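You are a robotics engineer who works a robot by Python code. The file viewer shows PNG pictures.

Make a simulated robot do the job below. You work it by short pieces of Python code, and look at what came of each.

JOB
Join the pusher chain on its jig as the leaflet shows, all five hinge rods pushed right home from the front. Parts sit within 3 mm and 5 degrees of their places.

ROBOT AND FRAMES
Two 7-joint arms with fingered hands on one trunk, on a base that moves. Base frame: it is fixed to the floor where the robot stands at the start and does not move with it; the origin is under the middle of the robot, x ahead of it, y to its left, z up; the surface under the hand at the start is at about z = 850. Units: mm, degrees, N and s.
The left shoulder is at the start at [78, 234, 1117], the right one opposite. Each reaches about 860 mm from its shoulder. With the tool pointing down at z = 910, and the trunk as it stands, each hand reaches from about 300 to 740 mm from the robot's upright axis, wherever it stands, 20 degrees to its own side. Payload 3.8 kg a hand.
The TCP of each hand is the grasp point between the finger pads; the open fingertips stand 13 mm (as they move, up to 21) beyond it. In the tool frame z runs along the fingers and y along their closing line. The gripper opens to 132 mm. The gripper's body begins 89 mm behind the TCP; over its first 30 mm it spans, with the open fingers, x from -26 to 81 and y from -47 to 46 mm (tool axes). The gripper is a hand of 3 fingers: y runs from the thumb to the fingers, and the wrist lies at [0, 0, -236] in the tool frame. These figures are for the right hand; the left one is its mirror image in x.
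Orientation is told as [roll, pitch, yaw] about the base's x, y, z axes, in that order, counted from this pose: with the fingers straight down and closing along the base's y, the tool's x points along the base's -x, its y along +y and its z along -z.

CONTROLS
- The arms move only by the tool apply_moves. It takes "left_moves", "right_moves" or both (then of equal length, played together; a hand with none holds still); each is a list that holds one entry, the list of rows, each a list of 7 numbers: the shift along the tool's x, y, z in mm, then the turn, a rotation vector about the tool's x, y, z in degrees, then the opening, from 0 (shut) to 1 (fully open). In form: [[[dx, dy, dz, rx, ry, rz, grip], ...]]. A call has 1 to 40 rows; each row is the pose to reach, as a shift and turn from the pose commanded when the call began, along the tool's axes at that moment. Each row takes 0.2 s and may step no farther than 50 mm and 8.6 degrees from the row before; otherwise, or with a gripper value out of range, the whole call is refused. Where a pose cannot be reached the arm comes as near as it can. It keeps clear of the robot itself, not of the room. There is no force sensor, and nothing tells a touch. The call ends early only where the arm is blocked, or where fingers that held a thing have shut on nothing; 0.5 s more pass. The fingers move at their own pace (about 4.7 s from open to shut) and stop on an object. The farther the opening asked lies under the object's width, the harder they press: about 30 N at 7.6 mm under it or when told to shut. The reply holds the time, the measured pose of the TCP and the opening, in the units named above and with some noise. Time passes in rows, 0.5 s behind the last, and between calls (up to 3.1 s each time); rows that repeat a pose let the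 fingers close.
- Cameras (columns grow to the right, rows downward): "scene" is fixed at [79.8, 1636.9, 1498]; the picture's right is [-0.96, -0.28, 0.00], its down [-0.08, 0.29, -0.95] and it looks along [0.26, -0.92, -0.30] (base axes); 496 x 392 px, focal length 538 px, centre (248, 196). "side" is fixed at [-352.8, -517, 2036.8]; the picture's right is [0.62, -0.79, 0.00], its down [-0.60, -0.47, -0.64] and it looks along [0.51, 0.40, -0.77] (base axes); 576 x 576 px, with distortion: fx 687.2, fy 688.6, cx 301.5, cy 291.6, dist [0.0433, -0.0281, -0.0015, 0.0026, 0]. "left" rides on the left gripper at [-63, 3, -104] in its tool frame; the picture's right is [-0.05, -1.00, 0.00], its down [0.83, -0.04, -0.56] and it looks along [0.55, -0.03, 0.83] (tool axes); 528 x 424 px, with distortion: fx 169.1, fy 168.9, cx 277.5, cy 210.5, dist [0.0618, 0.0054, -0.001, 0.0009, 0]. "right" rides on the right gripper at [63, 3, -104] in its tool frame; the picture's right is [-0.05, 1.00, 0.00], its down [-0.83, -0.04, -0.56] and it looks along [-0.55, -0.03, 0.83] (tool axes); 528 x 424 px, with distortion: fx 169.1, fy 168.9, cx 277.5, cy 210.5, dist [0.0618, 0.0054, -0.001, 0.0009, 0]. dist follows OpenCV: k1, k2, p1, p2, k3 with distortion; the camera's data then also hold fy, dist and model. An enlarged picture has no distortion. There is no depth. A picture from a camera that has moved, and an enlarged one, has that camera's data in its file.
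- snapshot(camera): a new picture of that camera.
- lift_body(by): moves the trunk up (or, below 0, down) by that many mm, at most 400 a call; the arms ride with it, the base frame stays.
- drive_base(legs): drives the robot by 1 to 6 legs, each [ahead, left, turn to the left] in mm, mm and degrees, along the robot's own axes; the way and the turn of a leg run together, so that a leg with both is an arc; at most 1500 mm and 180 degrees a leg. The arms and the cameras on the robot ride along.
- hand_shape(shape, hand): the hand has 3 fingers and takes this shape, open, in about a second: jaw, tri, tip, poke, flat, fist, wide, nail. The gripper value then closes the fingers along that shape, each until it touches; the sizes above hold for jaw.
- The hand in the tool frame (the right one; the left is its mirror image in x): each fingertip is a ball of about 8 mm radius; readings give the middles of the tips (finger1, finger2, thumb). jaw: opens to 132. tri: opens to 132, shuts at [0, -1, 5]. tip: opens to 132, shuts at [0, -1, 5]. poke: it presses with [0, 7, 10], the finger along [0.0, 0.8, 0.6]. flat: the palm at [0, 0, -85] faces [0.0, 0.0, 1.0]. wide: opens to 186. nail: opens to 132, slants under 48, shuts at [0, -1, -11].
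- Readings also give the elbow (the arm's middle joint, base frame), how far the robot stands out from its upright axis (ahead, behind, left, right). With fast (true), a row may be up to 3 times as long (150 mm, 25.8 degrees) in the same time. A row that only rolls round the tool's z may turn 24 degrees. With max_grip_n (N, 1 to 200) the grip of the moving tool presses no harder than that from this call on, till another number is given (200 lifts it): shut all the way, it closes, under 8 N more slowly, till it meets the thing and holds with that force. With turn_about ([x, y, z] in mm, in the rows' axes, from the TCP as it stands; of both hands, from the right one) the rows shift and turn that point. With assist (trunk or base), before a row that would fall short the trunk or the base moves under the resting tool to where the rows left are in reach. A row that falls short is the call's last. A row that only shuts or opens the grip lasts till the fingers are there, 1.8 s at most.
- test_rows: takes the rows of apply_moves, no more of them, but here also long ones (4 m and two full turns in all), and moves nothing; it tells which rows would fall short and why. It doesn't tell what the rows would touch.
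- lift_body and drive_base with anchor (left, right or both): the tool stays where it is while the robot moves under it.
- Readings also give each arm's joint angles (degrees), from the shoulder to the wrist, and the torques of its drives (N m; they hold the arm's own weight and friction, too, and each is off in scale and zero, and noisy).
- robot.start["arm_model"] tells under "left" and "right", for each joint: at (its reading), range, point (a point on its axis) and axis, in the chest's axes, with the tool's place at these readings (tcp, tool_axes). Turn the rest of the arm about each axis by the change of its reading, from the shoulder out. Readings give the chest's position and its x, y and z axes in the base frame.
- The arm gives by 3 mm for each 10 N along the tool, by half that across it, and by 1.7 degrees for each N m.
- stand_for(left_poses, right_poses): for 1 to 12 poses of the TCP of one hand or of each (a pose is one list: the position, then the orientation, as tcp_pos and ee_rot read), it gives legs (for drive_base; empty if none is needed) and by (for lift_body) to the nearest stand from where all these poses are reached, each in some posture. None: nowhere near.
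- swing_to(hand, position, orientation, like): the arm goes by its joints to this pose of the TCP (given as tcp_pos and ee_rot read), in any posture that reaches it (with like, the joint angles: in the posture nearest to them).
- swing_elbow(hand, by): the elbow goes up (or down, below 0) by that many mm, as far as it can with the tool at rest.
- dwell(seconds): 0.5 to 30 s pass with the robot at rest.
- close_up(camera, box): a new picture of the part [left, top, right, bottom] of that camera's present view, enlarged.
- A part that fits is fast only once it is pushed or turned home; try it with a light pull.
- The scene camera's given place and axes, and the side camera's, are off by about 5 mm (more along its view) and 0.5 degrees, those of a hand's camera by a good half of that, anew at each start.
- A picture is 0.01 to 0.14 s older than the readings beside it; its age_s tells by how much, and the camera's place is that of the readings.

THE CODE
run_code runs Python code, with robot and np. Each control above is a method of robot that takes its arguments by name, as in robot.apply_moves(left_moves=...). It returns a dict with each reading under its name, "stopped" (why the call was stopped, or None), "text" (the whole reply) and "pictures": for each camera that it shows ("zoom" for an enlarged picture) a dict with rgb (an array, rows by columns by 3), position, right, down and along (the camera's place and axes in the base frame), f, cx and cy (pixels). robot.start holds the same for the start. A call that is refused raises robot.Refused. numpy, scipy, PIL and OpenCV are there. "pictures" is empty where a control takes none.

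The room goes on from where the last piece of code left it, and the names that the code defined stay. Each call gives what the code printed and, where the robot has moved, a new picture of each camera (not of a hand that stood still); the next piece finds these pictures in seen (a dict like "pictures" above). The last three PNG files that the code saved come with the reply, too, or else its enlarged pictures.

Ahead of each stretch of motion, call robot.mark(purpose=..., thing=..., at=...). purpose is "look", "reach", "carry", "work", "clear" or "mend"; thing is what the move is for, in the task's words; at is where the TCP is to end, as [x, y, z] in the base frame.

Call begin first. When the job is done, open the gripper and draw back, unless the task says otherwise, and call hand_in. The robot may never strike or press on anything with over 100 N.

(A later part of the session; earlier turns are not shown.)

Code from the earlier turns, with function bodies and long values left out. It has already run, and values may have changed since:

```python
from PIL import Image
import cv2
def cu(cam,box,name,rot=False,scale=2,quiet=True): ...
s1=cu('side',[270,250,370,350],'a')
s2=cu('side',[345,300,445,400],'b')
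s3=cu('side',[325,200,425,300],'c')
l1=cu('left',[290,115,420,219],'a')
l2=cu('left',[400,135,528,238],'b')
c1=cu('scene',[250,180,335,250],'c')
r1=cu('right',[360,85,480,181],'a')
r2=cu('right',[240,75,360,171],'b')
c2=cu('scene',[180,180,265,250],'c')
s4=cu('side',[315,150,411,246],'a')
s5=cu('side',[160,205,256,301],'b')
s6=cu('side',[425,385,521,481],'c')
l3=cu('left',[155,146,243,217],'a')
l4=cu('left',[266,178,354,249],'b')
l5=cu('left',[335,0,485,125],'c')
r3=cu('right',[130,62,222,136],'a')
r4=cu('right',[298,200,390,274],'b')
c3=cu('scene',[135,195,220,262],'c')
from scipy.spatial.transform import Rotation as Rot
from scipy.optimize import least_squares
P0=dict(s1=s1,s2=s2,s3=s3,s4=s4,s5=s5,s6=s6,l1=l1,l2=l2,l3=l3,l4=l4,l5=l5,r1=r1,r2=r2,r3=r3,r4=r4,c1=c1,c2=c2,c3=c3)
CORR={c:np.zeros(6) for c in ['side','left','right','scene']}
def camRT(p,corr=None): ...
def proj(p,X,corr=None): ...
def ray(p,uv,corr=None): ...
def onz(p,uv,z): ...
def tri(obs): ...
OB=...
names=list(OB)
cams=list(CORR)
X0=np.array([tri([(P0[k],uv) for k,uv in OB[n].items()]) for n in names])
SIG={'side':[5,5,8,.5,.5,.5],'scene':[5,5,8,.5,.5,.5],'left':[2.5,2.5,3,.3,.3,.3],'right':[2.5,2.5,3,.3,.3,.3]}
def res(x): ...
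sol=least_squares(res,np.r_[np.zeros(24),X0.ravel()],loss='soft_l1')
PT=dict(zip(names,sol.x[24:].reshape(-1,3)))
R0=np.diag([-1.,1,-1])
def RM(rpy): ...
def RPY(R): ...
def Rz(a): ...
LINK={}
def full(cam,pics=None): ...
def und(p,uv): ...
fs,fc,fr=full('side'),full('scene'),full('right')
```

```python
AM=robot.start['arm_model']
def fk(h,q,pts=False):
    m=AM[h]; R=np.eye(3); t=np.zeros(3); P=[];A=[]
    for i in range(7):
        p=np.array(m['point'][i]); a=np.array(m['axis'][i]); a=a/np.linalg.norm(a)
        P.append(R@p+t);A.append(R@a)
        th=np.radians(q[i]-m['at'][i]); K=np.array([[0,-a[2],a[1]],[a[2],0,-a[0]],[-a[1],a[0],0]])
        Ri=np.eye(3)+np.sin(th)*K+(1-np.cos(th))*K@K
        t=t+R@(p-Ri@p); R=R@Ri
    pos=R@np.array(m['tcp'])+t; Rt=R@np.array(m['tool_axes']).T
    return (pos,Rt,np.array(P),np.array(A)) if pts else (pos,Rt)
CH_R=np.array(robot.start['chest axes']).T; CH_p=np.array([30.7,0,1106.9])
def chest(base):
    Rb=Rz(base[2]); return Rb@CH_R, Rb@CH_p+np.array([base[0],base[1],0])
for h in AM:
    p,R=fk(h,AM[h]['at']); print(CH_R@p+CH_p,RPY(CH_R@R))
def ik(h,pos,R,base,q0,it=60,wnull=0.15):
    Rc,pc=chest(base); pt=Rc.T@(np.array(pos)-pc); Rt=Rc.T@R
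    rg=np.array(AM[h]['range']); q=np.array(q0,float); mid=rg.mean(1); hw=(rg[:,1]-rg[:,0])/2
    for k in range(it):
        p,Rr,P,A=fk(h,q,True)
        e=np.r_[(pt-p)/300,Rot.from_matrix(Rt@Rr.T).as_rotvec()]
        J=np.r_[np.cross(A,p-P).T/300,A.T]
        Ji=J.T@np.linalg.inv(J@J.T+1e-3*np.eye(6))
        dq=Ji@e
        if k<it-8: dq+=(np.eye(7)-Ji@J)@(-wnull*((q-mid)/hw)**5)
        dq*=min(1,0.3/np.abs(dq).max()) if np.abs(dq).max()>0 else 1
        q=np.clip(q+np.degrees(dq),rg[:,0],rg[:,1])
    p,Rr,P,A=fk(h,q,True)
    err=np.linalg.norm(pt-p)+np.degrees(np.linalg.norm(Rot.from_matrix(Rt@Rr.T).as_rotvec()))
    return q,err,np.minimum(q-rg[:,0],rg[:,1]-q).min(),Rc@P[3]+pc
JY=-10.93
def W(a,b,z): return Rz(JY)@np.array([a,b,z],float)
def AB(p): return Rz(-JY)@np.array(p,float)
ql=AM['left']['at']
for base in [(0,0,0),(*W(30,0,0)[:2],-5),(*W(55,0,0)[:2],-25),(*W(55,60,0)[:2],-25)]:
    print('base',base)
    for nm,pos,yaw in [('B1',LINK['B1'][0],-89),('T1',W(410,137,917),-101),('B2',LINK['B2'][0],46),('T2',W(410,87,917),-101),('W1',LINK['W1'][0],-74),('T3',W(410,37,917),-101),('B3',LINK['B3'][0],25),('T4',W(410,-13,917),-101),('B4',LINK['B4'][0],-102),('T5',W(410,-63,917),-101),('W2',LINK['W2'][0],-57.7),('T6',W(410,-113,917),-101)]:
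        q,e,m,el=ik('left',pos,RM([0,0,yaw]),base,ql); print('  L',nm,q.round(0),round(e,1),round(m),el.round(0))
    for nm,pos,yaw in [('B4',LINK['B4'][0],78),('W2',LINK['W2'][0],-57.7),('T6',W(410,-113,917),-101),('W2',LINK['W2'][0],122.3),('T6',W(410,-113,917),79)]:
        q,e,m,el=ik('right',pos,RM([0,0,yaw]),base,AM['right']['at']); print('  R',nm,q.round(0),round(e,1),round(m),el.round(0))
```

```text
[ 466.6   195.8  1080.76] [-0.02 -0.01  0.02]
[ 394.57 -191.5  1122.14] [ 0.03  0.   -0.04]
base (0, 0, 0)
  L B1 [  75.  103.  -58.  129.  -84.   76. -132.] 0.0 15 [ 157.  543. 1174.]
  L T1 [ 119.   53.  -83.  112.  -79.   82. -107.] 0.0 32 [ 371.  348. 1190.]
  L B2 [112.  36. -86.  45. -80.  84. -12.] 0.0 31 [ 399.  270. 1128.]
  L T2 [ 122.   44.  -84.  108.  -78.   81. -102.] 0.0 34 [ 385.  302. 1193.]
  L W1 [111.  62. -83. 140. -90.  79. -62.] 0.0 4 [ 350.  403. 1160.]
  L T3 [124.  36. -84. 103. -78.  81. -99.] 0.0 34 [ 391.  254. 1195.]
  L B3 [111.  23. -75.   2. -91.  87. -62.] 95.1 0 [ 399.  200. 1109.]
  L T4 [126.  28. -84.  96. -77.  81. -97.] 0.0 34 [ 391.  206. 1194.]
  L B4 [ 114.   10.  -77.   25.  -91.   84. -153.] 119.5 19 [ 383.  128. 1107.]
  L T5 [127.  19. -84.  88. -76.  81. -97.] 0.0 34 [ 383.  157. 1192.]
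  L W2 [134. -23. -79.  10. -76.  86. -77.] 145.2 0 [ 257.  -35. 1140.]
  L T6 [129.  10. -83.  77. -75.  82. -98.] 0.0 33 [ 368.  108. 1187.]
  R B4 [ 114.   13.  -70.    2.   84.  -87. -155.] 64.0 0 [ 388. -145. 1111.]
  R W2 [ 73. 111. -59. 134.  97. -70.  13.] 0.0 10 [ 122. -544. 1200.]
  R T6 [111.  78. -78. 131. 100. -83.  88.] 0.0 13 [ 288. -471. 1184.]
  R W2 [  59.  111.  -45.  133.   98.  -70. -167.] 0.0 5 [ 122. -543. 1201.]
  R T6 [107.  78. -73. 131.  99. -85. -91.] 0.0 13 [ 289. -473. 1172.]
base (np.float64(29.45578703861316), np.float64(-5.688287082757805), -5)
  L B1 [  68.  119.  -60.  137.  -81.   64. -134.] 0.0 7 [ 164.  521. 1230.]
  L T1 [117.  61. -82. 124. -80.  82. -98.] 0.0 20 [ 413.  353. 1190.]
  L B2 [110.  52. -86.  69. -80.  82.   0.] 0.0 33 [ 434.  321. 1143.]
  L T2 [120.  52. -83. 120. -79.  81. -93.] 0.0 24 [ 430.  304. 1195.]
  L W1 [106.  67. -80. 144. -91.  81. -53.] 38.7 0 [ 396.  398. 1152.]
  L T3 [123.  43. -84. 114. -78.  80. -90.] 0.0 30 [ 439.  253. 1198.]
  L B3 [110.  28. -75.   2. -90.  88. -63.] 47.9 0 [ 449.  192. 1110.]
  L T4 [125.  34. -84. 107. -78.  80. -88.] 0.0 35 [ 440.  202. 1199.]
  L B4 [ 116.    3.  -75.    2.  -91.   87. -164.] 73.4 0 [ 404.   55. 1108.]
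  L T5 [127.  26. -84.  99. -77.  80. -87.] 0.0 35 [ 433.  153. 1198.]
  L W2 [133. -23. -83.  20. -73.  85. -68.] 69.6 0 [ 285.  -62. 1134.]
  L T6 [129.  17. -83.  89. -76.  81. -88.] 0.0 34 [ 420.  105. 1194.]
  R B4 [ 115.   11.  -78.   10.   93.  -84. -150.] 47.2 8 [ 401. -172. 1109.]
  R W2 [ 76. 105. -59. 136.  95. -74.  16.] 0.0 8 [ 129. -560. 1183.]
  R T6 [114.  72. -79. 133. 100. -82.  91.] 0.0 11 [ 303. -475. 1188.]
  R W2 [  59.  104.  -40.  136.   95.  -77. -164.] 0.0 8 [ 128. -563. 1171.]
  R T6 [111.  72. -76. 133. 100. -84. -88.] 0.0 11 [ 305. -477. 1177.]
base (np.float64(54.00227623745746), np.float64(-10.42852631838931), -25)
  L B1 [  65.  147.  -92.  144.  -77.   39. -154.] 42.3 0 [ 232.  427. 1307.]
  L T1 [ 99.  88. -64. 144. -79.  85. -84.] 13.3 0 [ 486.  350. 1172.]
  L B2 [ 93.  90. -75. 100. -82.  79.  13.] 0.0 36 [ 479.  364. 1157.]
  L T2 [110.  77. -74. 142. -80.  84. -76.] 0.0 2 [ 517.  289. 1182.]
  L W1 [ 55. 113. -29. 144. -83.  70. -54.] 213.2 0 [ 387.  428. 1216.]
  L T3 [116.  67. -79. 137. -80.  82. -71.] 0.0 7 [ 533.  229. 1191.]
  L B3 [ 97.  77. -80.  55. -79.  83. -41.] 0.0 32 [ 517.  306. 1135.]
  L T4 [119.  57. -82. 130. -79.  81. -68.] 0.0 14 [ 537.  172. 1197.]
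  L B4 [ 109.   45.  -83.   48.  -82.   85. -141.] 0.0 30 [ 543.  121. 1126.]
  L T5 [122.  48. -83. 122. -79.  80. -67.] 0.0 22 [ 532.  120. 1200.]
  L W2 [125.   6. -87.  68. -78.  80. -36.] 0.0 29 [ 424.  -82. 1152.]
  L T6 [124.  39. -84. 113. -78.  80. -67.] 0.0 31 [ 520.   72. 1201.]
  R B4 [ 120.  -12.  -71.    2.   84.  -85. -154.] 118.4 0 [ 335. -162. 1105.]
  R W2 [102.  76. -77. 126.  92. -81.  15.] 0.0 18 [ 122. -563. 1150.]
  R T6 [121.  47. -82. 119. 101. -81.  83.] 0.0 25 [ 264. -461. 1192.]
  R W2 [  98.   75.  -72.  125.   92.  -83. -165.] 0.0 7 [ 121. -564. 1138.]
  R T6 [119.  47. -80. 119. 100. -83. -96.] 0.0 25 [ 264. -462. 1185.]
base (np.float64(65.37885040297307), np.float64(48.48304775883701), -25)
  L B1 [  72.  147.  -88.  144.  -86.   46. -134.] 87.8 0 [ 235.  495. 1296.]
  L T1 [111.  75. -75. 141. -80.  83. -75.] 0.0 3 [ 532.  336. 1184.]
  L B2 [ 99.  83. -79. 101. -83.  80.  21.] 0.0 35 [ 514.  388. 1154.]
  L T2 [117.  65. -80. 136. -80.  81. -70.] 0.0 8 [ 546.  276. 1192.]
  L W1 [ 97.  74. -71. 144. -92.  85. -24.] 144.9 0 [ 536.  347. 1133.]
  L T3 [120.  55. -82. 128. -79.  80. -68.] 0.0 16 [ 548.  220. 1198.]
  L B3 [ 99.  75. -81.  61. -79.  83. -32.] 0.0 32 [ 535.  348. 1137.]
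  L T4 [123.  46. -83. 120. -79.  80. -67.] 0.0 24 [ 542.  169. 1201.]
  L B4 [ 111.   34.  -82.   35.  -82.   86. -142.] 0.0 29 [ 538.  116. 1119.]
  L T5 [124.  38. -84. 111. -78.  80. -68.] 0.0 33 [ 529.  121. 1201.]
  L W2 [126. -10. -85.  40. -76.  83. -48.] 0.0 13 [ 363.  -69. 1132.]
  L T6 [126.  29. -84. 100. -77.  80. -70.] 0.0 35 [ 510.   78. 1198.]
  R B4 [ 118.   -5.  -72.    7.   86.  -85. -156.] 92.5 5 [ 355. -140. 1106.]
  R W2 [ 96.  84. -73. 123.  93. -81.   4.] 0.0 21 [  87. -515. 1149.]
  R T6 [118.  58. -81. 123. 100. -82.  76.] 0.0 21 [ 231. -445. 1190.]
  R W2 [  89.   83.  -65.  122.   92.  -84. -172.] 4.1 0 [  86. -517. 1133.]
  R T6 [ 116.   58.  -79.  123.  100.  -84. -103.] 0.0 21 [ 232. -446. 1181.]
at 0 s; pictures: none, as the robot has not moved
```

```python
def Rx(a): return Rot.from_euler('x',a,degrees=True).as_matrix()
def Ry(a): return Rot.from_euler('y',a,degrees=True).as_matrix()
def Rins(h,roll):
    # tool z along +a ; roll 0 = camera up
    B=np.array([[0,0,1],[0,-1,0],[1,0,0.]]).T if h=='right' else np.array([[0,0,-1],[0,1,0],[1,0,0.]]).T
    return Rz(JY)@B@Rz(roll)
out=[]
for h,bs in [('right',[400,450,500,550]),('left',[-330,-380,-430])]:
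  for a0 in [0,30,55]:
    for b0 in bs:
      for hd in [-40,-25,-11,5]:
        base=(*W(a0,b0,0)[:2],hd)
        s=1 if h=='right' else -1
        q0=[110,60,-75,90,-85,85,0]
        ms=[];qs=[]
        for pos,R in [(W(657,138,985),Rz(JY)@Ry(90)@Rz(-JY)@Rins(h,0)),(W(514,138,923),Rz(JY)@Ry(90)@Rz(-JY)@Rins(h,0))]:
            q,e,m,el=ik(h,pos,R,base,q0,it=30); ms.append(m-e);qs.append(q)
        q=qs[1]
        for f in [0.33,0.66]:
            q,e,m,el=ik(h,W(514-200*f,138-100*f,1000),Rz(JY)@Ry(90*(1-f))@Rz(-JY)@Rins(h,0),base,q,it=20)
        for pos in [W(305,112,910),W(305,-88,910),W(372,112,910)]:
            q1,e,m,el=ik(h,pos,Rins(h,0),base,q,it=40); ms.append(m-e);qs.append(q1)
        out.append((min(ms),h,a0,b0,hd,np.round(ms),np.round(qs)))
out.sort(key=lambda o:-o[0])
for o in out[:8]: print(o[:6]);print(o[6])
for o in [o for o in out if o[1]=='left'][:3]: print(o[:6]);print(o[6])
```

```text
(np.float64(4.330633660450699), 'right', 0, 550, -11, array([17., 29.,  5., 22.,  4.]))
[[ 116.   56.  -83.   28.  -81.   98.  -92.]
 [ 102.   90.  -77.   92.  -79.   86.  -65.]
 [  53.  113. -122.  139.  -89.  -94. -118.]
 [  50.  115. -121.  101.  -88.  -93.  -78.]
 [  88.  113. -143.  136.  -80.  -82. -118.]]
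(np.float64(-4.949825096874579), 'right', 55, 500, -11, array([21., 30., -5., 12., -3.]))
[[ 116.   71.  -83.   67.  -77.   94.  -69.]
 [ 101.   95.  -75.  110.  -79.   85.  -52.]
 [  44.  103. -128.  144.  -99. -106. -133.]
 [  42.  115. -122.  112.  -91. -103.  -88.]
 [  78.  104. -147.  144.  -86.  -98. -130.]]
(np.float64(-42.84579164949396), 'left', 0, -430, -11, array([-35.,  28.,  22., -43.,  24.]))
[[ 111.   66.  -77.   23.  -87.   98. -108.]
 [  96.   93.  -77.   66.  -77.   87.  -93.]
 [  41.  117. -111.  122.  -88.  -93.  -96.]
 [  29.   99.  -96.  144.  -87.  -97. -143.]
 [  48.  117. -105.  120.  -82.  -81.  -96.]]
(np.float64(-53.998335285448874), 'right', 0, 500, 5, array([ 20.,  33., -34., -54.,   2.]))
[[ 108.   90.  -80.   66.  -78.   95.  -73.]
 [  89.  114.  -73.  109.  -74.   79.  -58.]
 [  15.  101. -110.  142.  -95. -115. -129.]
 [  28.  105. -132.  106.  -74. -115.  -80.]
 [  46.  107. -127.  142.  -83. -112. -122.]]
(np.float64(-80.56145182862636), 'right', 0, 550, -40, array([-81.,  26.,  13.,  39.,  20.]))
[[ 123.   20.  -79.   19.  -84.   93.  -94.]
 [ 117.   37.  -84.   50.  -79.   89.  -81.]
 [   3.   49.   -0.  131. -149.    8.  -76.]
 [  21.   88.  -28.   95. -125.  -33.  -66.]
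 [  16.   37.   -2.  124. -135.   19.  -97.]]
(np.float64(-203.4749162287387), 'right', 30, 500, 5, array([  20.,   28.,  -26., -203.,   -5.]))
[[ 106.   95.  -77.   76.  -77.   95.  -68.]
 [  88.  119.  -73.  115.  -73.   77.  -57.]
 [ -13.   98.  -84.  141. -100. -115. -131.]
 [  75.  121. -147.  108.  -91. -115.  -86.]
 [  20.  105. -106.  143.  -87. -115. -125.]]
(np.float64(-204.4886579837118), 'right', 55, 550, -25, array([  18.,   29.,    4.,   33., -204.]))
[[ 119.   41.  -83.   28.  -80.   97.  -91.]
 [ 109.   75.  -80.   92.  -80.   86.  -63.]
 [  63.  111. -121.  140.  -92.  -80. -120.]
 [  60.  114. -112.  103.  -98.  -78.  -79.]
 [ 134.  138. -147.  141.  -94.  -46. -127.]]
(np.float64(-213.9801854613763), 'right', 30, 500, -11, array([  20.,   30.,   -6.,   18., -214.]))
[[ 116.   66.  -84.   56.  -77.   95.  -74.]
 [ 102.   91.  -76.  104.  -79.   85.  -54.]
 [  60.  104. -139.  144.  -95. -104. -132.]
 [  49.  116. -124.  112.  -90.  -97.  -88.]
 [ 128.  147. -147.  144.  -96.  -48. -140.]]
(np.float64(-42.84579164949396), 'left', 0, -430, -11, array([-35.,  28.,  22., -43.,  24.]))
[[ 111.   66.  -77.   23.  -87.   98. -108.]
 [  96.   93.  -77.   66.  -77.   87.  -93.]
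 [  41.  117. -111.  122.  -88.  -93.  -96.]
 [  29.   99.  -96.  144.  -87.  -97. -143.]
 [  48.  117. -105.  120.  -82.  -81.  -96.]]
(np.float64(-232.1785026099561), 'left', 0, -380, -11, array([ -14.,   29.,   14., -232.,   16.]))
[[ 112.   62.  -78.   23.  -86.   98. -104.]
 [  97.   93.  -77.   77.  -77.   86.  -84.]
 [  54.  117. -123.  130.  -89.  -92. -106.]
 [ 158.  147. -147.  144. -164.   34.  -46.]
 [  74.  117. -129.  128.  -82.  -79. -107.]]
(np.float64(-241.57104184924395), 'left', 55, -430, 5, array([ -38.,   26.,   21., -242.,   23.]))
[[ 116.   47.  -79.   19.  -86.   97. -108.]
 [ 106.   75.  -80.   65.  -79.   89.  -92.]
 [  64.  116. -115.  123.  -96.  -73.  -98.]
 [ 160.  147. -147.  144. -164.   15.  -70.]
 [  76.  111. -116.  121.  -89.  -65. -100.]]
at 0 s; pictures: none, as the robot has not moved
```

```python
from scipy.spatial.transform import Slerp
CMD={'left':[np.array([466.6,195.8,1080.8]),RM([0,0,0]),1.0],'right':[np.array([394.8,-191.6,1122.0]),RM([0,0,0]),1.0]}
LAST=dict(robot.start)
def dense(h,wps,rad=40):
    # wps: list of (pos,R or None,grip or None); corners rounded
    P=[CMD[h][0]];Rs=[CMD[h][1]];G=[CMD[h][2]]
    for w in wps:
        P.append(np.array(w[0],float));Rs.append(Rs[-1] if w[1] is None else w[1]);G.append(G[-1] if w[2] is None else w[2])
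    n=len(P)-1; ts=np.linspace(0,n,n*200+1); P=np.array(P)
    pos=np.array([np.interp(ts,np.arange(n+1),P[:,k]) for k in range(3)]).T
    for i in range(1,n):
        la,lb=np.linalg.norm(P[i]-P[i-1]),np.linalg.norm(P[i+1]-P[i])
        if min(la,lb)<1e-6: continue
        fa,fb=min(.5,rad/la),min(.5,rad/lb)
        A=P[i]+(P[i-1]-P[i])*fa;B=P[i]+(P[i+1]-P[i])*fb
        m=(ts>i-fa)&(ts<i+fb); u=np.interp(ts[m],[i-fa,i,i+fb],[0,.5,1])[:,None]
        pos[m]=(1-u)**2*A+2*u*(1-u)*P[i]+u*u*B
    rot=Slerp(np.arange(n+1),Rot.from_matrix(np.array(Rs)))(ts)
    g=np.array(G)[np.minimum(np.floor(ts+1-1e-9).astype(int),n)]
    return pos,rot,g
def plan(h,wps,v=42,w=7.8,n=None,rad=40,ease=2.0):
    pos,rot,g=dense(h,wps,rad)
    dp=np.linalg.norm(np.diff(pos,axis=0),axis=1); dr=np.degrees((rot[:-1].inv()*rot[1:]).magnitude())
    s=np.r_[0,np.cumsum(np.maximum(np.maximum(dp/v,dr/w),1e-9))]; S=s[-1]
    N=n or max(1,int(np.ceil(S+ease if S>ease else 2*np.sqrt(S*ease))))
    ta=min(ease,N/2); tt=np.linspace(0,N,N*50+1); vel=np.minimum(1,np.minimum(tt,N-tt)/ta); c=np.cumsum(vel); c=(c-c[0])/(c[-1]-c[0])*S
    si=c[50::50]; fi=np.interp(si,s,np.arange(len(s)));fi[-1]=len(s)-1
    pp=np.array([np.interp(fi,np.arange(len(s)),pos[:,k]) for k in range(3)]).T
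    rr=Slerp(np.arange(len(s)),rot)(fi).as_matrix()
    return [(pp[i],rr[i],float(g[int(np.ceil(fi[i]))])) for i in range(N)]
def torows(h,poses):
    p0,Rc,_=CMD[h]
    return [[*map(float,Rc.T@(p-p0)),*map(float,np.degrees(Rot.from_matrix(Rc.T@R).as_rotvec())),float(g)] for p,R,g in poses]
LOG=[]
def report(r,hs):
    print('t',r['time'],'stopped:',r['stopped'],'chest',r.get('chest position'))
    if r['stopped']: print(r['text'][:700])
    for h in hs:
        print(h,'cmd',CMD[h][0],RPY(CMD[h][1]),'read',r[h+'_tcp_pos'],r[h+'_ee_rot'],'open',r[h+'_opening'])
        print('  tips',np.array(r[h+'_fingertips']).tolist(),'q',r[h+'_joint angles'],'tq',r[h+'_joint torques'],'elb',r[h+'_elbow'])
def run(left=None,right=None,**kw):
    global LAST
    pl={h:p for h,p in (('left',left),('right',right)) if p}
    N=max(len(p) for p in pl.values())
    pl={h:p+[p[-1]]*(N-len(p)) for h,p in pl.items()}
    r=robot.apply_moves(**{h+'_moves':[torows(h,p)] for h,p in pl.items()},**kw)
    for h,p in pl.items(): CMD[h]=[np.array(p[-1][0]),p[-1][1],p[-1][2]]
    LAST=r; LOG.append(({h:list(CMD[h]) for h in CMD},{k:v for k,v in r.items() if k!='pictures'},{k:{a:b for a,b in v.items() if a!='rgb'} for k,v in r['pictures'].items()}))
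    report(r,pl); return r
def test(left=None,right=None):
    pl={h:p for h,p in (('left',left),('right',right)) if p}
    N=max(len(p) for p in pl.values())
    pl={h:p+[p[-1]]*(N-len(p)) for h,p in pl.items()}
    r=robot.test_rows(**{h+'_moves':[torows(h,p)] for h,p in pl.items()}); print(N,'rows:',r['text']); return r
def udir(y): return np.array([np.cos(np.radians(y)),np.sin(np.radians(y)),0])
g=LINK['B1'][0]-2.5*udir(-89.2); g[2]=905
pl=plan('left',[(g+[0,0,50],RM([0,0,-89.2]),76/132),(g,None,None)])
t=test(left=pl); print({k:v for k,v in t.items() if k!='pictures'})
robot.mark(purpose='reach',thing='first blue link',at=[float(g[0]),float(g[1]),872.])
r=run(left=pl)
l6=cu('left',[190,130,370,275],'a',quiet=False)
```

```text
15 rows: every row is in reach
left fingertips at the last pose, as now bent (base frame): [[450.0, 343.0, 899.0], [450.0, 367.0, 899.0], [301.0, 352.0, 900.0]]
{'stopped': None, 'text': 'every row is in reach\nleft fingertips at the last pose, as now bent (base frame): [[450.0, 343.0, 899.0], [450.0, 367.0, 899.0], [301.0, 352.0, 900.0]]', 'every row is in reach': '', 'left fingertips at the last pose, as now bent (base frame)': [[450.0, 343.0, 899.0], [450.0, 367.0, 899.0], [301.0, 352.0, 900.0]]}
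t 3.4 stopped: None chest [31.2, 1.0, 1106.8]
left cmd [375.04 353.53 905.  ] [  0.    0.  -89.2] read [375.3, 353.0, 905.0] [-0.1, -0.2, -89.0] open 74.8
  tips [[-12.1, 45.7, 4.6], [11.8, 45.9, 5.1], [0.2, -46.9, 3.5]] q [85.7, 105.9, -63.6, 128.4, -79.0, 78.9, -134.0] tq [8.42, 7.43, 3.6, -0.16, 0.07, -0.27, 0.21] elb [149.1, 543.1, 1193.9]
a (425, 528, 3) {'position': array([ 379.9,  290.9, 1008.8]), 'right': array([-1.  , -0.07,  0.  ]), 'down': array([-0.06,  0.83,  0.55]), 'along': array([-0.04,  0.55, -0.84]), 'f': 501.0, 'cx': 257.3, 'cy': 235.0, 'age_s': 0.022}
at 3 s; pictures: scene, left, side, a.png
```

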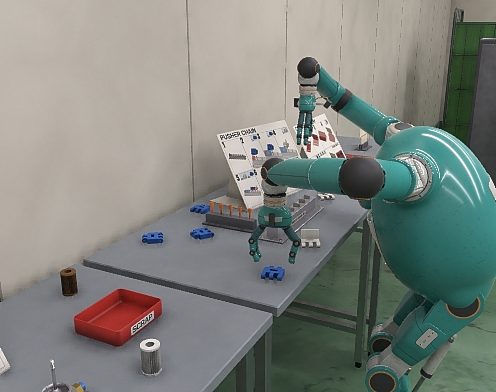

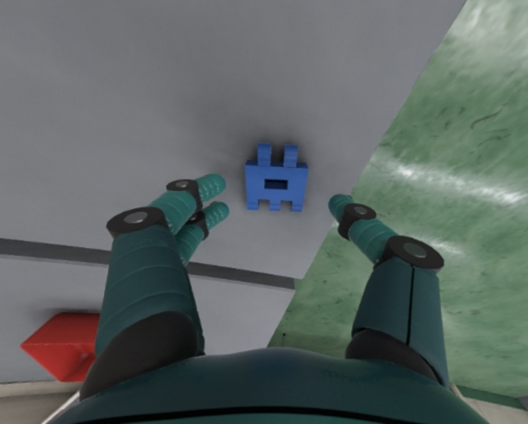

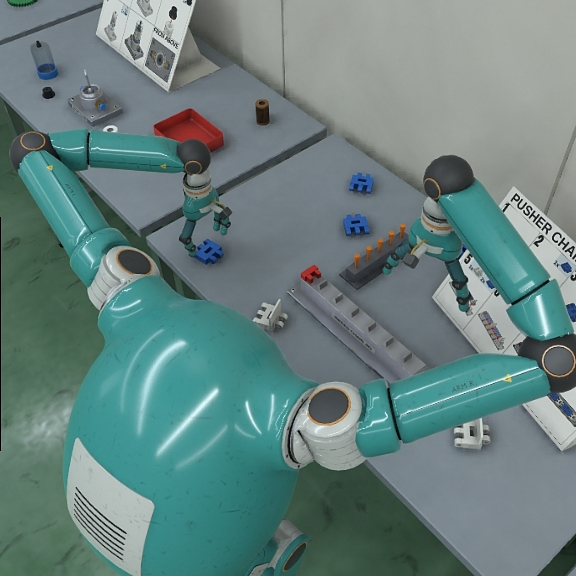

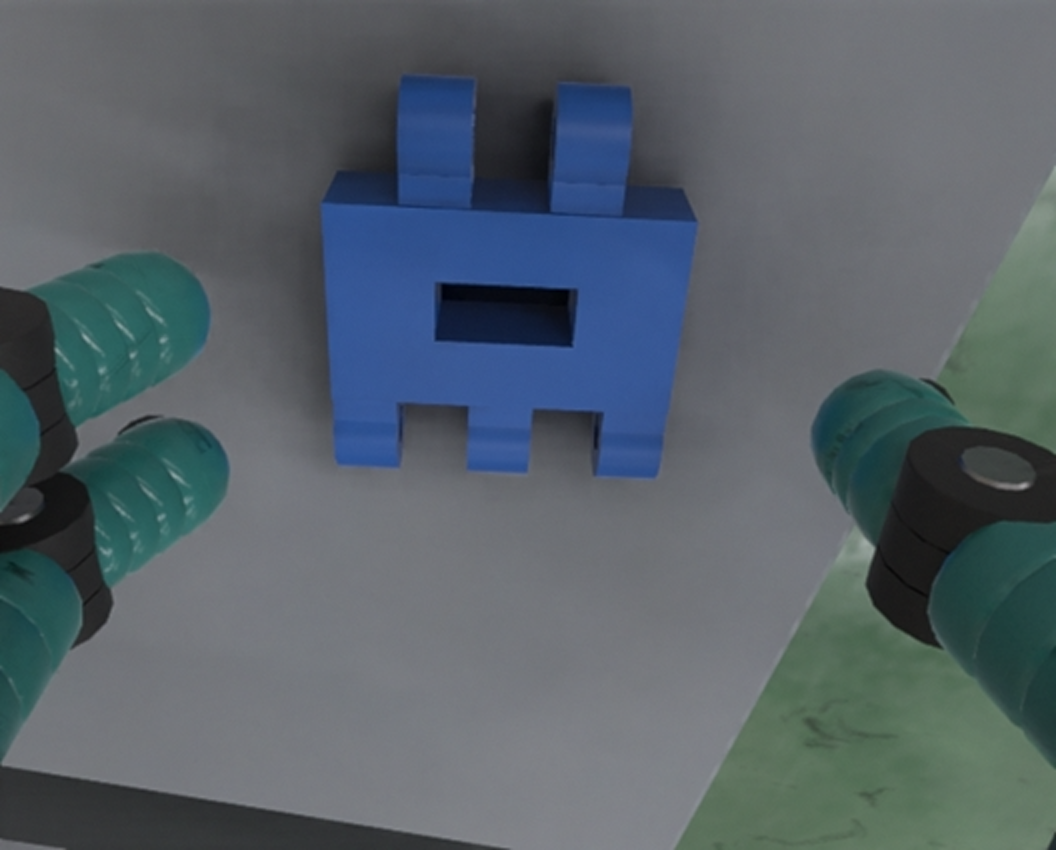

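```python
def cu(cam,box,name=None,rot=False):
    r=robot.close_up(camera=cam,box=[float(b) for b in box]); p=r['pictures']['zoom']; p['cam']=cam
    p['cmd']={h:(CMD[h][0].copy(),CMD[h][1].copy()) for h in CMD}
    if name:
        im=cv2.resize(p['rgb'],None,fx=2,fy=2,interpolation=cv2.INTER_CUBIC); Image.fromarray(im[::-1,::-1] if rot else im).save(name+'.png')
    return p
l6['cam']='left'
c0=LINK['B1'][0]
for uv in [(322,203),(697,221),(436,283),(577,290),(573,346),(435,340),(398,205),(472,209),(550,212),(624,215),(398,403),(469,406),(533,409),(604,412),(338,172),(683,189)]:
    z=867.75 if uv[1]>200 else 851.8
    print(uv,Rz(89.2)@(onz(l6,uv,z)-c0))
for k in ['s1','s2']:
    pass
for p,uv,z in [(s1,(579,458),902),(s1,(548,430),902),(s1,(661,404),902),(s1,(571,406),914.5),(s1,(559,394),914.5),(s1,(655,351),914.5),(s1,(759,615),902),(s1,(944,777),902),(s2,(275,369),902),(s2,(475,544),902),(s2,(682,724),902),(s2,(643,692),902),(s2,(769,657),902),(s2,(677,670),914.5),(s2,(663,657),914.5),(s2,(765,605),914.5),(s2,(928,744),902),(s2,(771,868),902),(s1,(356,266),916.7),(s1,(509,168),916.7),(s1,(559,211),916.7),(s1,(405,310),916.7),(s1,(469,388),902),(s1,(498,370),902),(s1,(559,329),902),(s1,(587,311),902)]:
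    print(uv,AB(onz(p,uv,z)))
for n in 'ABCD': print(n,AB(PT[n]))
for n in ['rod1','rod2','rod3','rod4','rod5','rackTL','rackTR']: print(n,AB(PT[n]))
for i in range(3):
    rr=robot.snapshot(camera='left'); print(rr['pictures']['left']['position'],rr['pictures']['left']['along'].tolist(),rr.get('left_tcp_pos'))
print(LAST['pictures']['left']['position'])
for p,(pos,R) in [(l1,(np.array([466.6,195.8,1080.8]),RM([0,0,0]))),(l6,CMD['left'][:2])]:
    print(R.T@(p['position']-pos),(R.T@np.array([p['right'],p['down'],p['along']]).T).T.round(4).tolist())
```

```text
(322, 203) [12.25 27.69  0.01]
(697, 221) [ 12.55 -26.98   0.01]
(436, 283) [ 0.8  11.05  0.01]
(577, 290) [  0.83 -10.4    0.01]
(573, 346) [ -8.59 -10.61   0.01]
(435, 340) [-8.73 11.09  0.01]
(398, 205) [12.55 16.7   0.01]
(472, 209) [12.54  5.96  0.01]
(550, 212) [12.72 -5.39  0.01]
(624, 215) [ 12.86 -16.21   0.01]
(398, 403) [-20.36  16.98   0.01]
(469, 406) [-20.29   5.41   0.01]
(533, 409) [-20.29  -5.06   0.01]
(604, 412) [-20.22 -16.72   0.01]
(338, 172) [ 12.    27.71 -15.94]
(683, 189) [ 12.28 -27.24 -15.94]
(579, 458) [400.18 133.01 902.  ]
(548, 430) [400.34 141.97 902.  ]
(661, 404) [420.76 132.89 902.  ]
(571, 406) [400.3  135.72 914.5 ]
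(559, 394) [400.56 139.39 914.5 ]
(655, 351) [421.26 135.61 914.5 ]
(759, 615) [400.16  82.97 902.  ]
(944, 777) [400.04  33.13 902.  ]
(275, 369) [400.25 -16.88 902.  ]
(475, 544) [400.14 -66.98 902.  ]
(682, 724) [ 400.2  -116.86  902.  ]
(643, 692) [ 399.9  -107.88  902.  ]
(769, 657) [ 421.64 -116.96  902.  ]
(677, 670) [ 400.37 -113.6   914.5 ]
(663, 657) [ 400.5  -110.17  914.5 ]
(765, 605) [ 421.56 -114.04  914.5 ]
(928, 744) [ 429.13 -147.17  902.  ]
(771, 868) [ 390.43 -147.08  902.  ]
(356, 266) [391.34 186.93 916.7 ]
(509, 168) [429.77 186.88 916.7 ]
(559, 211) [429.68 172.37 916.7 ]
(405, 310) [391.13 172.51 916.7 ]
(469, 388) [395.93 159.53 902.  ]
(498, 370) [403.05 159.34 902.  ]
(559, 329) [418.63 159.52 902.  ]
(587, 311) [425.69 159.45 902.  ]
A [377.57 197.64 862.62]
B [443.51 197.54 862.53]
C [ 377.56 -159.84  862.44]
D [ 443.85 -159.97  862.48]
rod1 [513.58 138.68 925.36]
rod2 [549.25 138.68 925.48]
rod3 [585.34 138.59 925.41]
rod4 [621.31 138.65 925.36]
rod5 [657.28 138.69 925.29]
rackTL [495.77 152.33 887.84]
rackTR [495.74 125.16 887.91]
[ 379.9  290.9 1008.8] [-0.0402, 0.5483, -0.8353] None
[ 379.9  290.9 1008.8] [-0.0402, 0.5483, -0.8353] None
[ 379.9  290.9 1008.8] [-0.0402, 0.5483, -0.8353] None
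Traceback (most recent call last):
  File "code15", line 21, in <module>
    print(LAST['pictures']['left']['position'])
          ~~~~~~~~~~~~~~~~^^^^^^^^
KeyError: 'left'
at 3 s; pictures: none, as the robot has not moved
```

```python
print(LAST['pictures'].keys(), seen['left']['position'])
for p,(pos,R) in [(l1,(np.array([466.6,195.8,1080.8]),RM([0,0,0]))),(l6,CMD['left'][:2]),(r1,CMD['right'][:2])]:
    print(R.T@(p['position']-pos),(R.T@np.array([p['right'],p['down'],p['along']]).T).T.round(4).tolist())
P0['l6']=l6
OB['B1b']['l6']=(322,203);OB['B1c']['l6']=(697,221);OB['B1sb']['l6']=(436,283);OB['B1sc']['l6']=(577,290);OB['B1sd']['l6']=(573,346);OB['B1sa']['l6']=(435,340)
sol=least_squares(res,sol.x,loss='soft_l1')
for i,k in enumerate(cams): CORR[k]=sol.x[6*i:6*i+6]; print(k,CORR[k])
PT=dict(zip(names,sol.x[24:].reshape(-1,3)))
for n in ['A','B1a','B1b','B1c','B1d','B1sa','B1sc','rod1']: print(n,PT[n],[float(np.round(np.linalg.norm(proj(P0[k],PT[n])[0]-uv),1)) for k,uv in OB[n].items()])
s7=cu('side',[160,185,256,281],'a')
c4=cu('scene',[232,218,317,285],'b')
tips=np.array([[-12,45.8,4.8],[12,45.8,4.8],[0,-46.9,3.9]])@CMD['left'][1].T+CMD['left'][0]
for p,nm in [(s7,'a'),(c4,'b'),(l6,'c')]:
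    im=cv2.resize(p['rgb'],None,fx=2,fy=2,interpolation=cv2.INTER_CUBIC)
    R,t=camRT(p)
    for X in tips:
        d=X-t;d/=np.linalg.norm(d);e1=np.cross(d,[0,0,1]);e1/=np.linalg.norm(e1);e2=np.cross(d,e1)
        th=np.linspace(0,2*np.pi,40)[:,None]
        cv2.polylines(im,[np.round((proj(p,X+8.3*(np.cos(th)*e1+np.sin(th)*e2))-.5)*16).astype(np.int32)],True,(255,255,0),1,cv2.LINE_AA,4)
    Image.fromarray(im).save(nm+'.png')
```

```text
dict_keys([]) [ 379.9  290.9 1008.8]
[ -62.7    1.8 -104.4] [[-0.0524, -0.9986, -0.0011], [0.8304, -0.0429, -0.5556], [0.5547, -0.03, 0.8315]]
[ -62.69    3.98 -103.8 ] [[-0.0555, -0.9985, -0.0025], [0.8341, -0.0451, -0.5498], [0.5488, -0.0325, 0.8353]]
[  63.     3.  -103.9] [[-0.0523, 0.9986, -0.0009], [-0.831, -0.044, -0.5546], [-0.5538, -0.0282, 0.8321]]
side [-4.63 -0.63 -0.98  0.01 -0.29 -0.07]
left [-0.09 -1.23 -2.88  0.26 -0.08  0.  ]
right [ 1.32  2.07  3.85 -0.25 -0.4   0.19]
scene [ 1.95  2.09 -7.73 -0.03 -0.13  0.15]
A [410.11 123.95 861.81] [0.6, 0.5, 0.5, 1.2]
B1a [404.29 369.56 866.9 ] [0.7, 0.4]
B1b [404.82 337.23 866.81] [0.7, 0.6, 0.4]
B1c [349.87 336.14 867.2 ] [2.0, 0.4, 0.5]
B1d [348.78 369.44 866.88] [1.0, 0.9]
B1sa [387.74 358.09 866.99] [0.5, 0.3, 0.2]
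B1sc [366.18 348.05 866.98] [0.7, 1.0, 1.1]
rod1 [532.76  40.04 924.7 ] [0.9, 0.6, 0.2]
at 3 s; pictures: a.png, b.png, c.png
```

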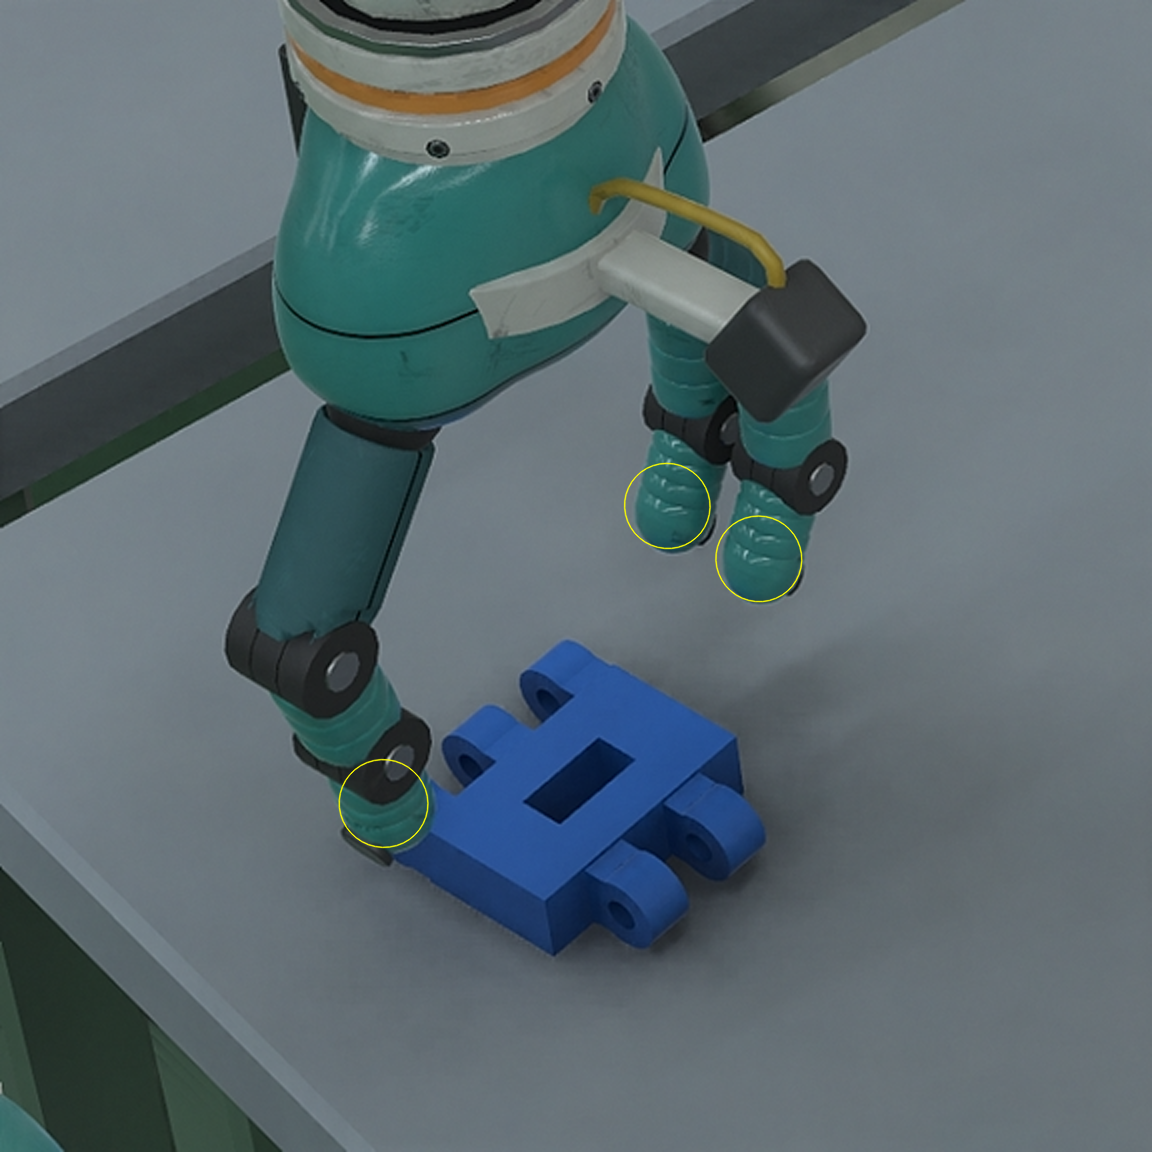

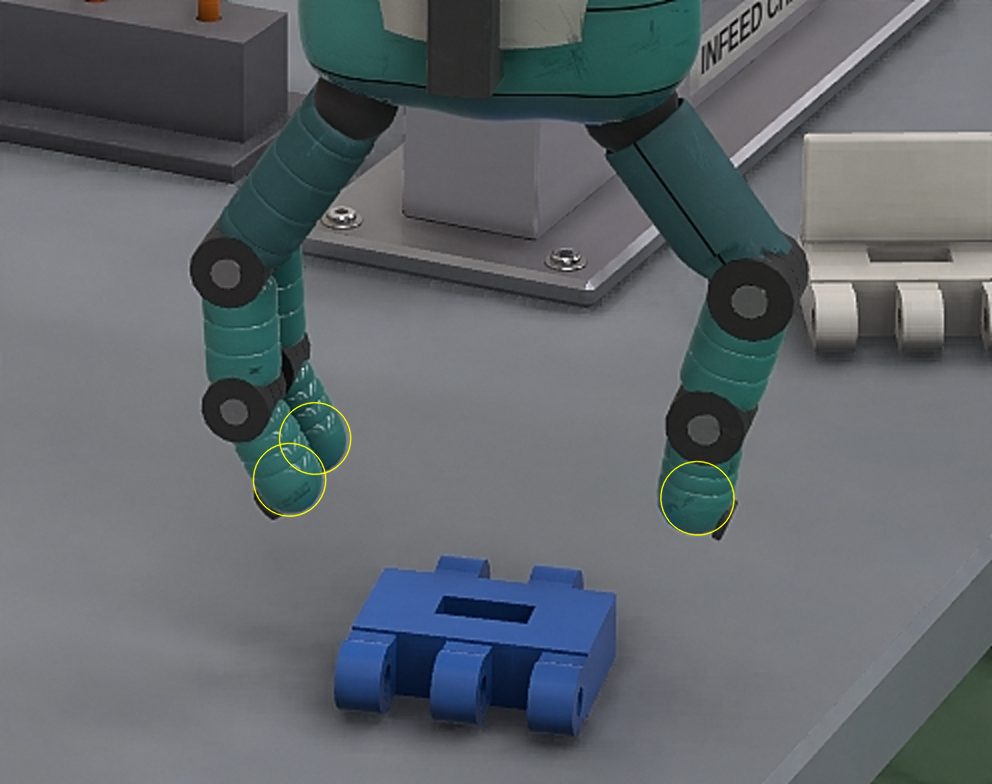

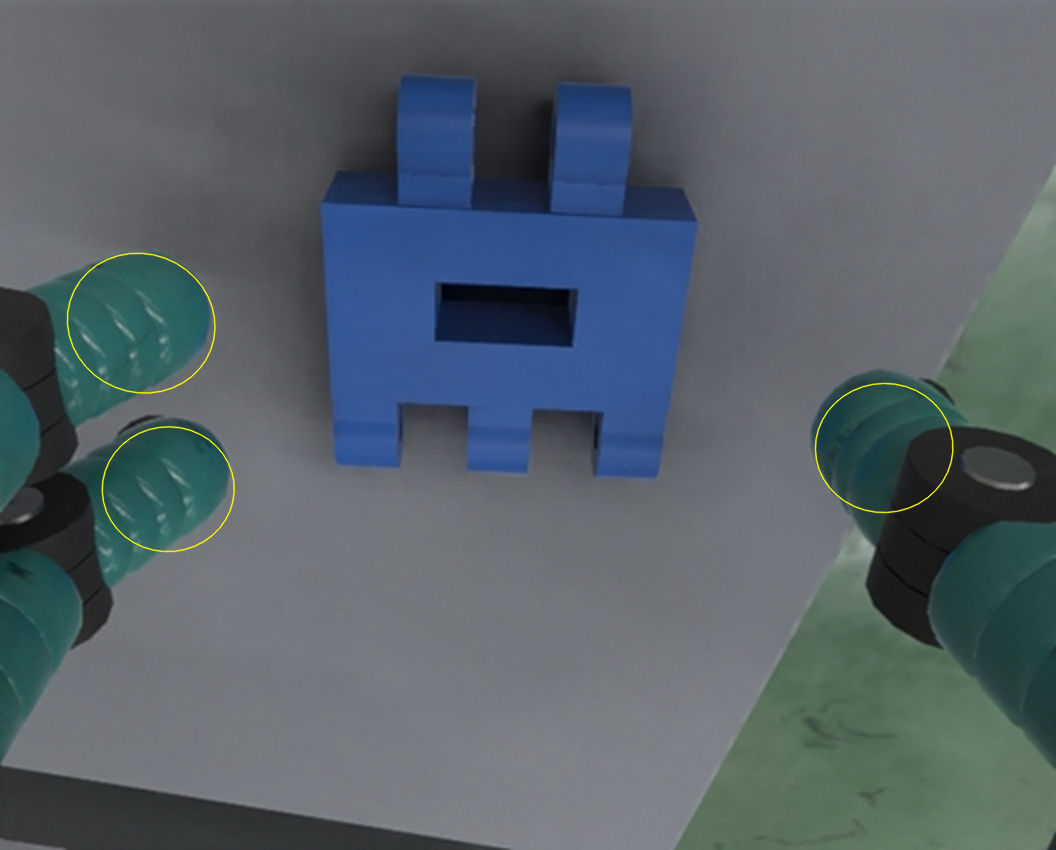

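```python
def upd():
    global JY,J0,ZT
    for n in ['B1','B2','B3','B4','W1','W2']:
        a,b,c,d=[PT[n+('s' if n[0]=='W' else '')+k] for k in 'abcd']; v=(a+b-c-d); u=b+c-a-d
        vv=np.array([v[1],-v[0]])*np.linalg.norm(v)+u[:2]*np.linalg.norm(u)
        LINK[n]=((a+b+c+d)/4,np.degrees(np.arctan2(vv[1],vv[0])))
    d=PT['A']+PT['B']-PT['C']-PT['D']; JY=np.degrees(np.arctan2(d[1],d[0]))-90
    ZT=LINK['B1'][0][2]-16
    J0=(PT['A']+PT['B']+PT['C']+PT['D'])/4+Rz(JY)@np.array([0,137.55-18.84,0]); J0[2]=ZT+50.1
upd(); print(JY,J0,ZT,LINK)
def tooth(i): return J0+Rz(JY)@np.array([0,-50.*(i-1),0])
def fl(v): return [float(round(x,1)) for x in v]
def hold(h,grip,n=1): return [(CMD[h][0],CMD[h][1],grip)]*n
c,y=LINK['B1']; g=c-2.5*udir(y); g[2]=ZT+14.8
pl=plan('left',[(g,RM([0,0,y]),70/132)],v=20); pl+=[(pl[-1][0],pl[-1][1],46/132)]*2
r=run(left=pl,max_grip_n=20)
l7=cu('left',[190,150,370,295],'a')
if 50<r['left_opening']<58:
    tg=tooth(1)-2.5*udir(JY-90)+[0,0,14.8+21]
    robot.mark(purpose='carry',thing='first blue link',at=fl(tg-[0,0,21]))
    pl=plan('left',[(g+[0,-10,95],None,None),(tg+[0,0,25],RM([0,0,JY-90]),None),(tg,None,None)],v=36,rad=60)
    r=run(left=pl)
    l8=cu('left',[170,120,390,297],'b')
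    s8=cu('side',[275,225,371,321],'c')
```

```text
-10.914733398716294 [431.1   58.25 901.05] 850.9452170508562 {'B1': (array([376.94, 353.09, 866.95]), np.float64(-89.1679823461024)), 'B2': (array([667.3 , 136.58, 866.87]), np.float64(-133.65439555213953)), 'B3': (array([801.57, 212.57, 866.97]), np.float64(-154.6908043725281)), 'B4': (array([753.68, -92.26, 866.96]), np.float64(-102.0726875522978)), 'W1': (array([319.65, 112.86, 866.96]), np.float64(-74.25345278767554)), 'W2': (array([ 344.06, -365.35,  866.96]), np.float64(-57.55981152946664))}
t 5.5 stopped: None chest [31.2, 1.0, 1106.8]
left cmd [376.9  355.59 865.75] [  0.     0.   -89.17] read [377.0, 355.4, 865.3] [-0.1, -0.2, -88.9] open 50.8
  tips [[-11.8, 33.7, 4.9], [12.0, 33.9, 5.2], [0.2, -33.0, 3.2]] q [81.2, 103.7, -66.0, 128.0, -84.3, 74.0, -133.1] tq [8.55, 8.02, 3.92, 0.08, 0.07, -0.24, 0.2] elb [157.7, 541.5, 1182.0]
t 8.5 stopped: None chest [32.7, -0.3, 1105.8]
left cmd [431.57  60.7  936.85] [   0.      0.   -100.91] read [433.0, 61.3, 935.4] [-0.2, -0.1, -100.9] open 50.3
  tips [[-11.9, 32.8, 4.9], [12.0, 33.9, 5.2], [0.7, -32.1, 3.7]] q [108.2, 50.6, -66.2, 111.1, -83.5, 95.5, -106.0] tq [15.69, 5.18, 4.85, 0.65, -0.05, -0.3, 0.2] elb [377.1, 354.2, 1140.9]
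at 9 s; pictures: scene, left, side, a.png, b.png, c.png
```

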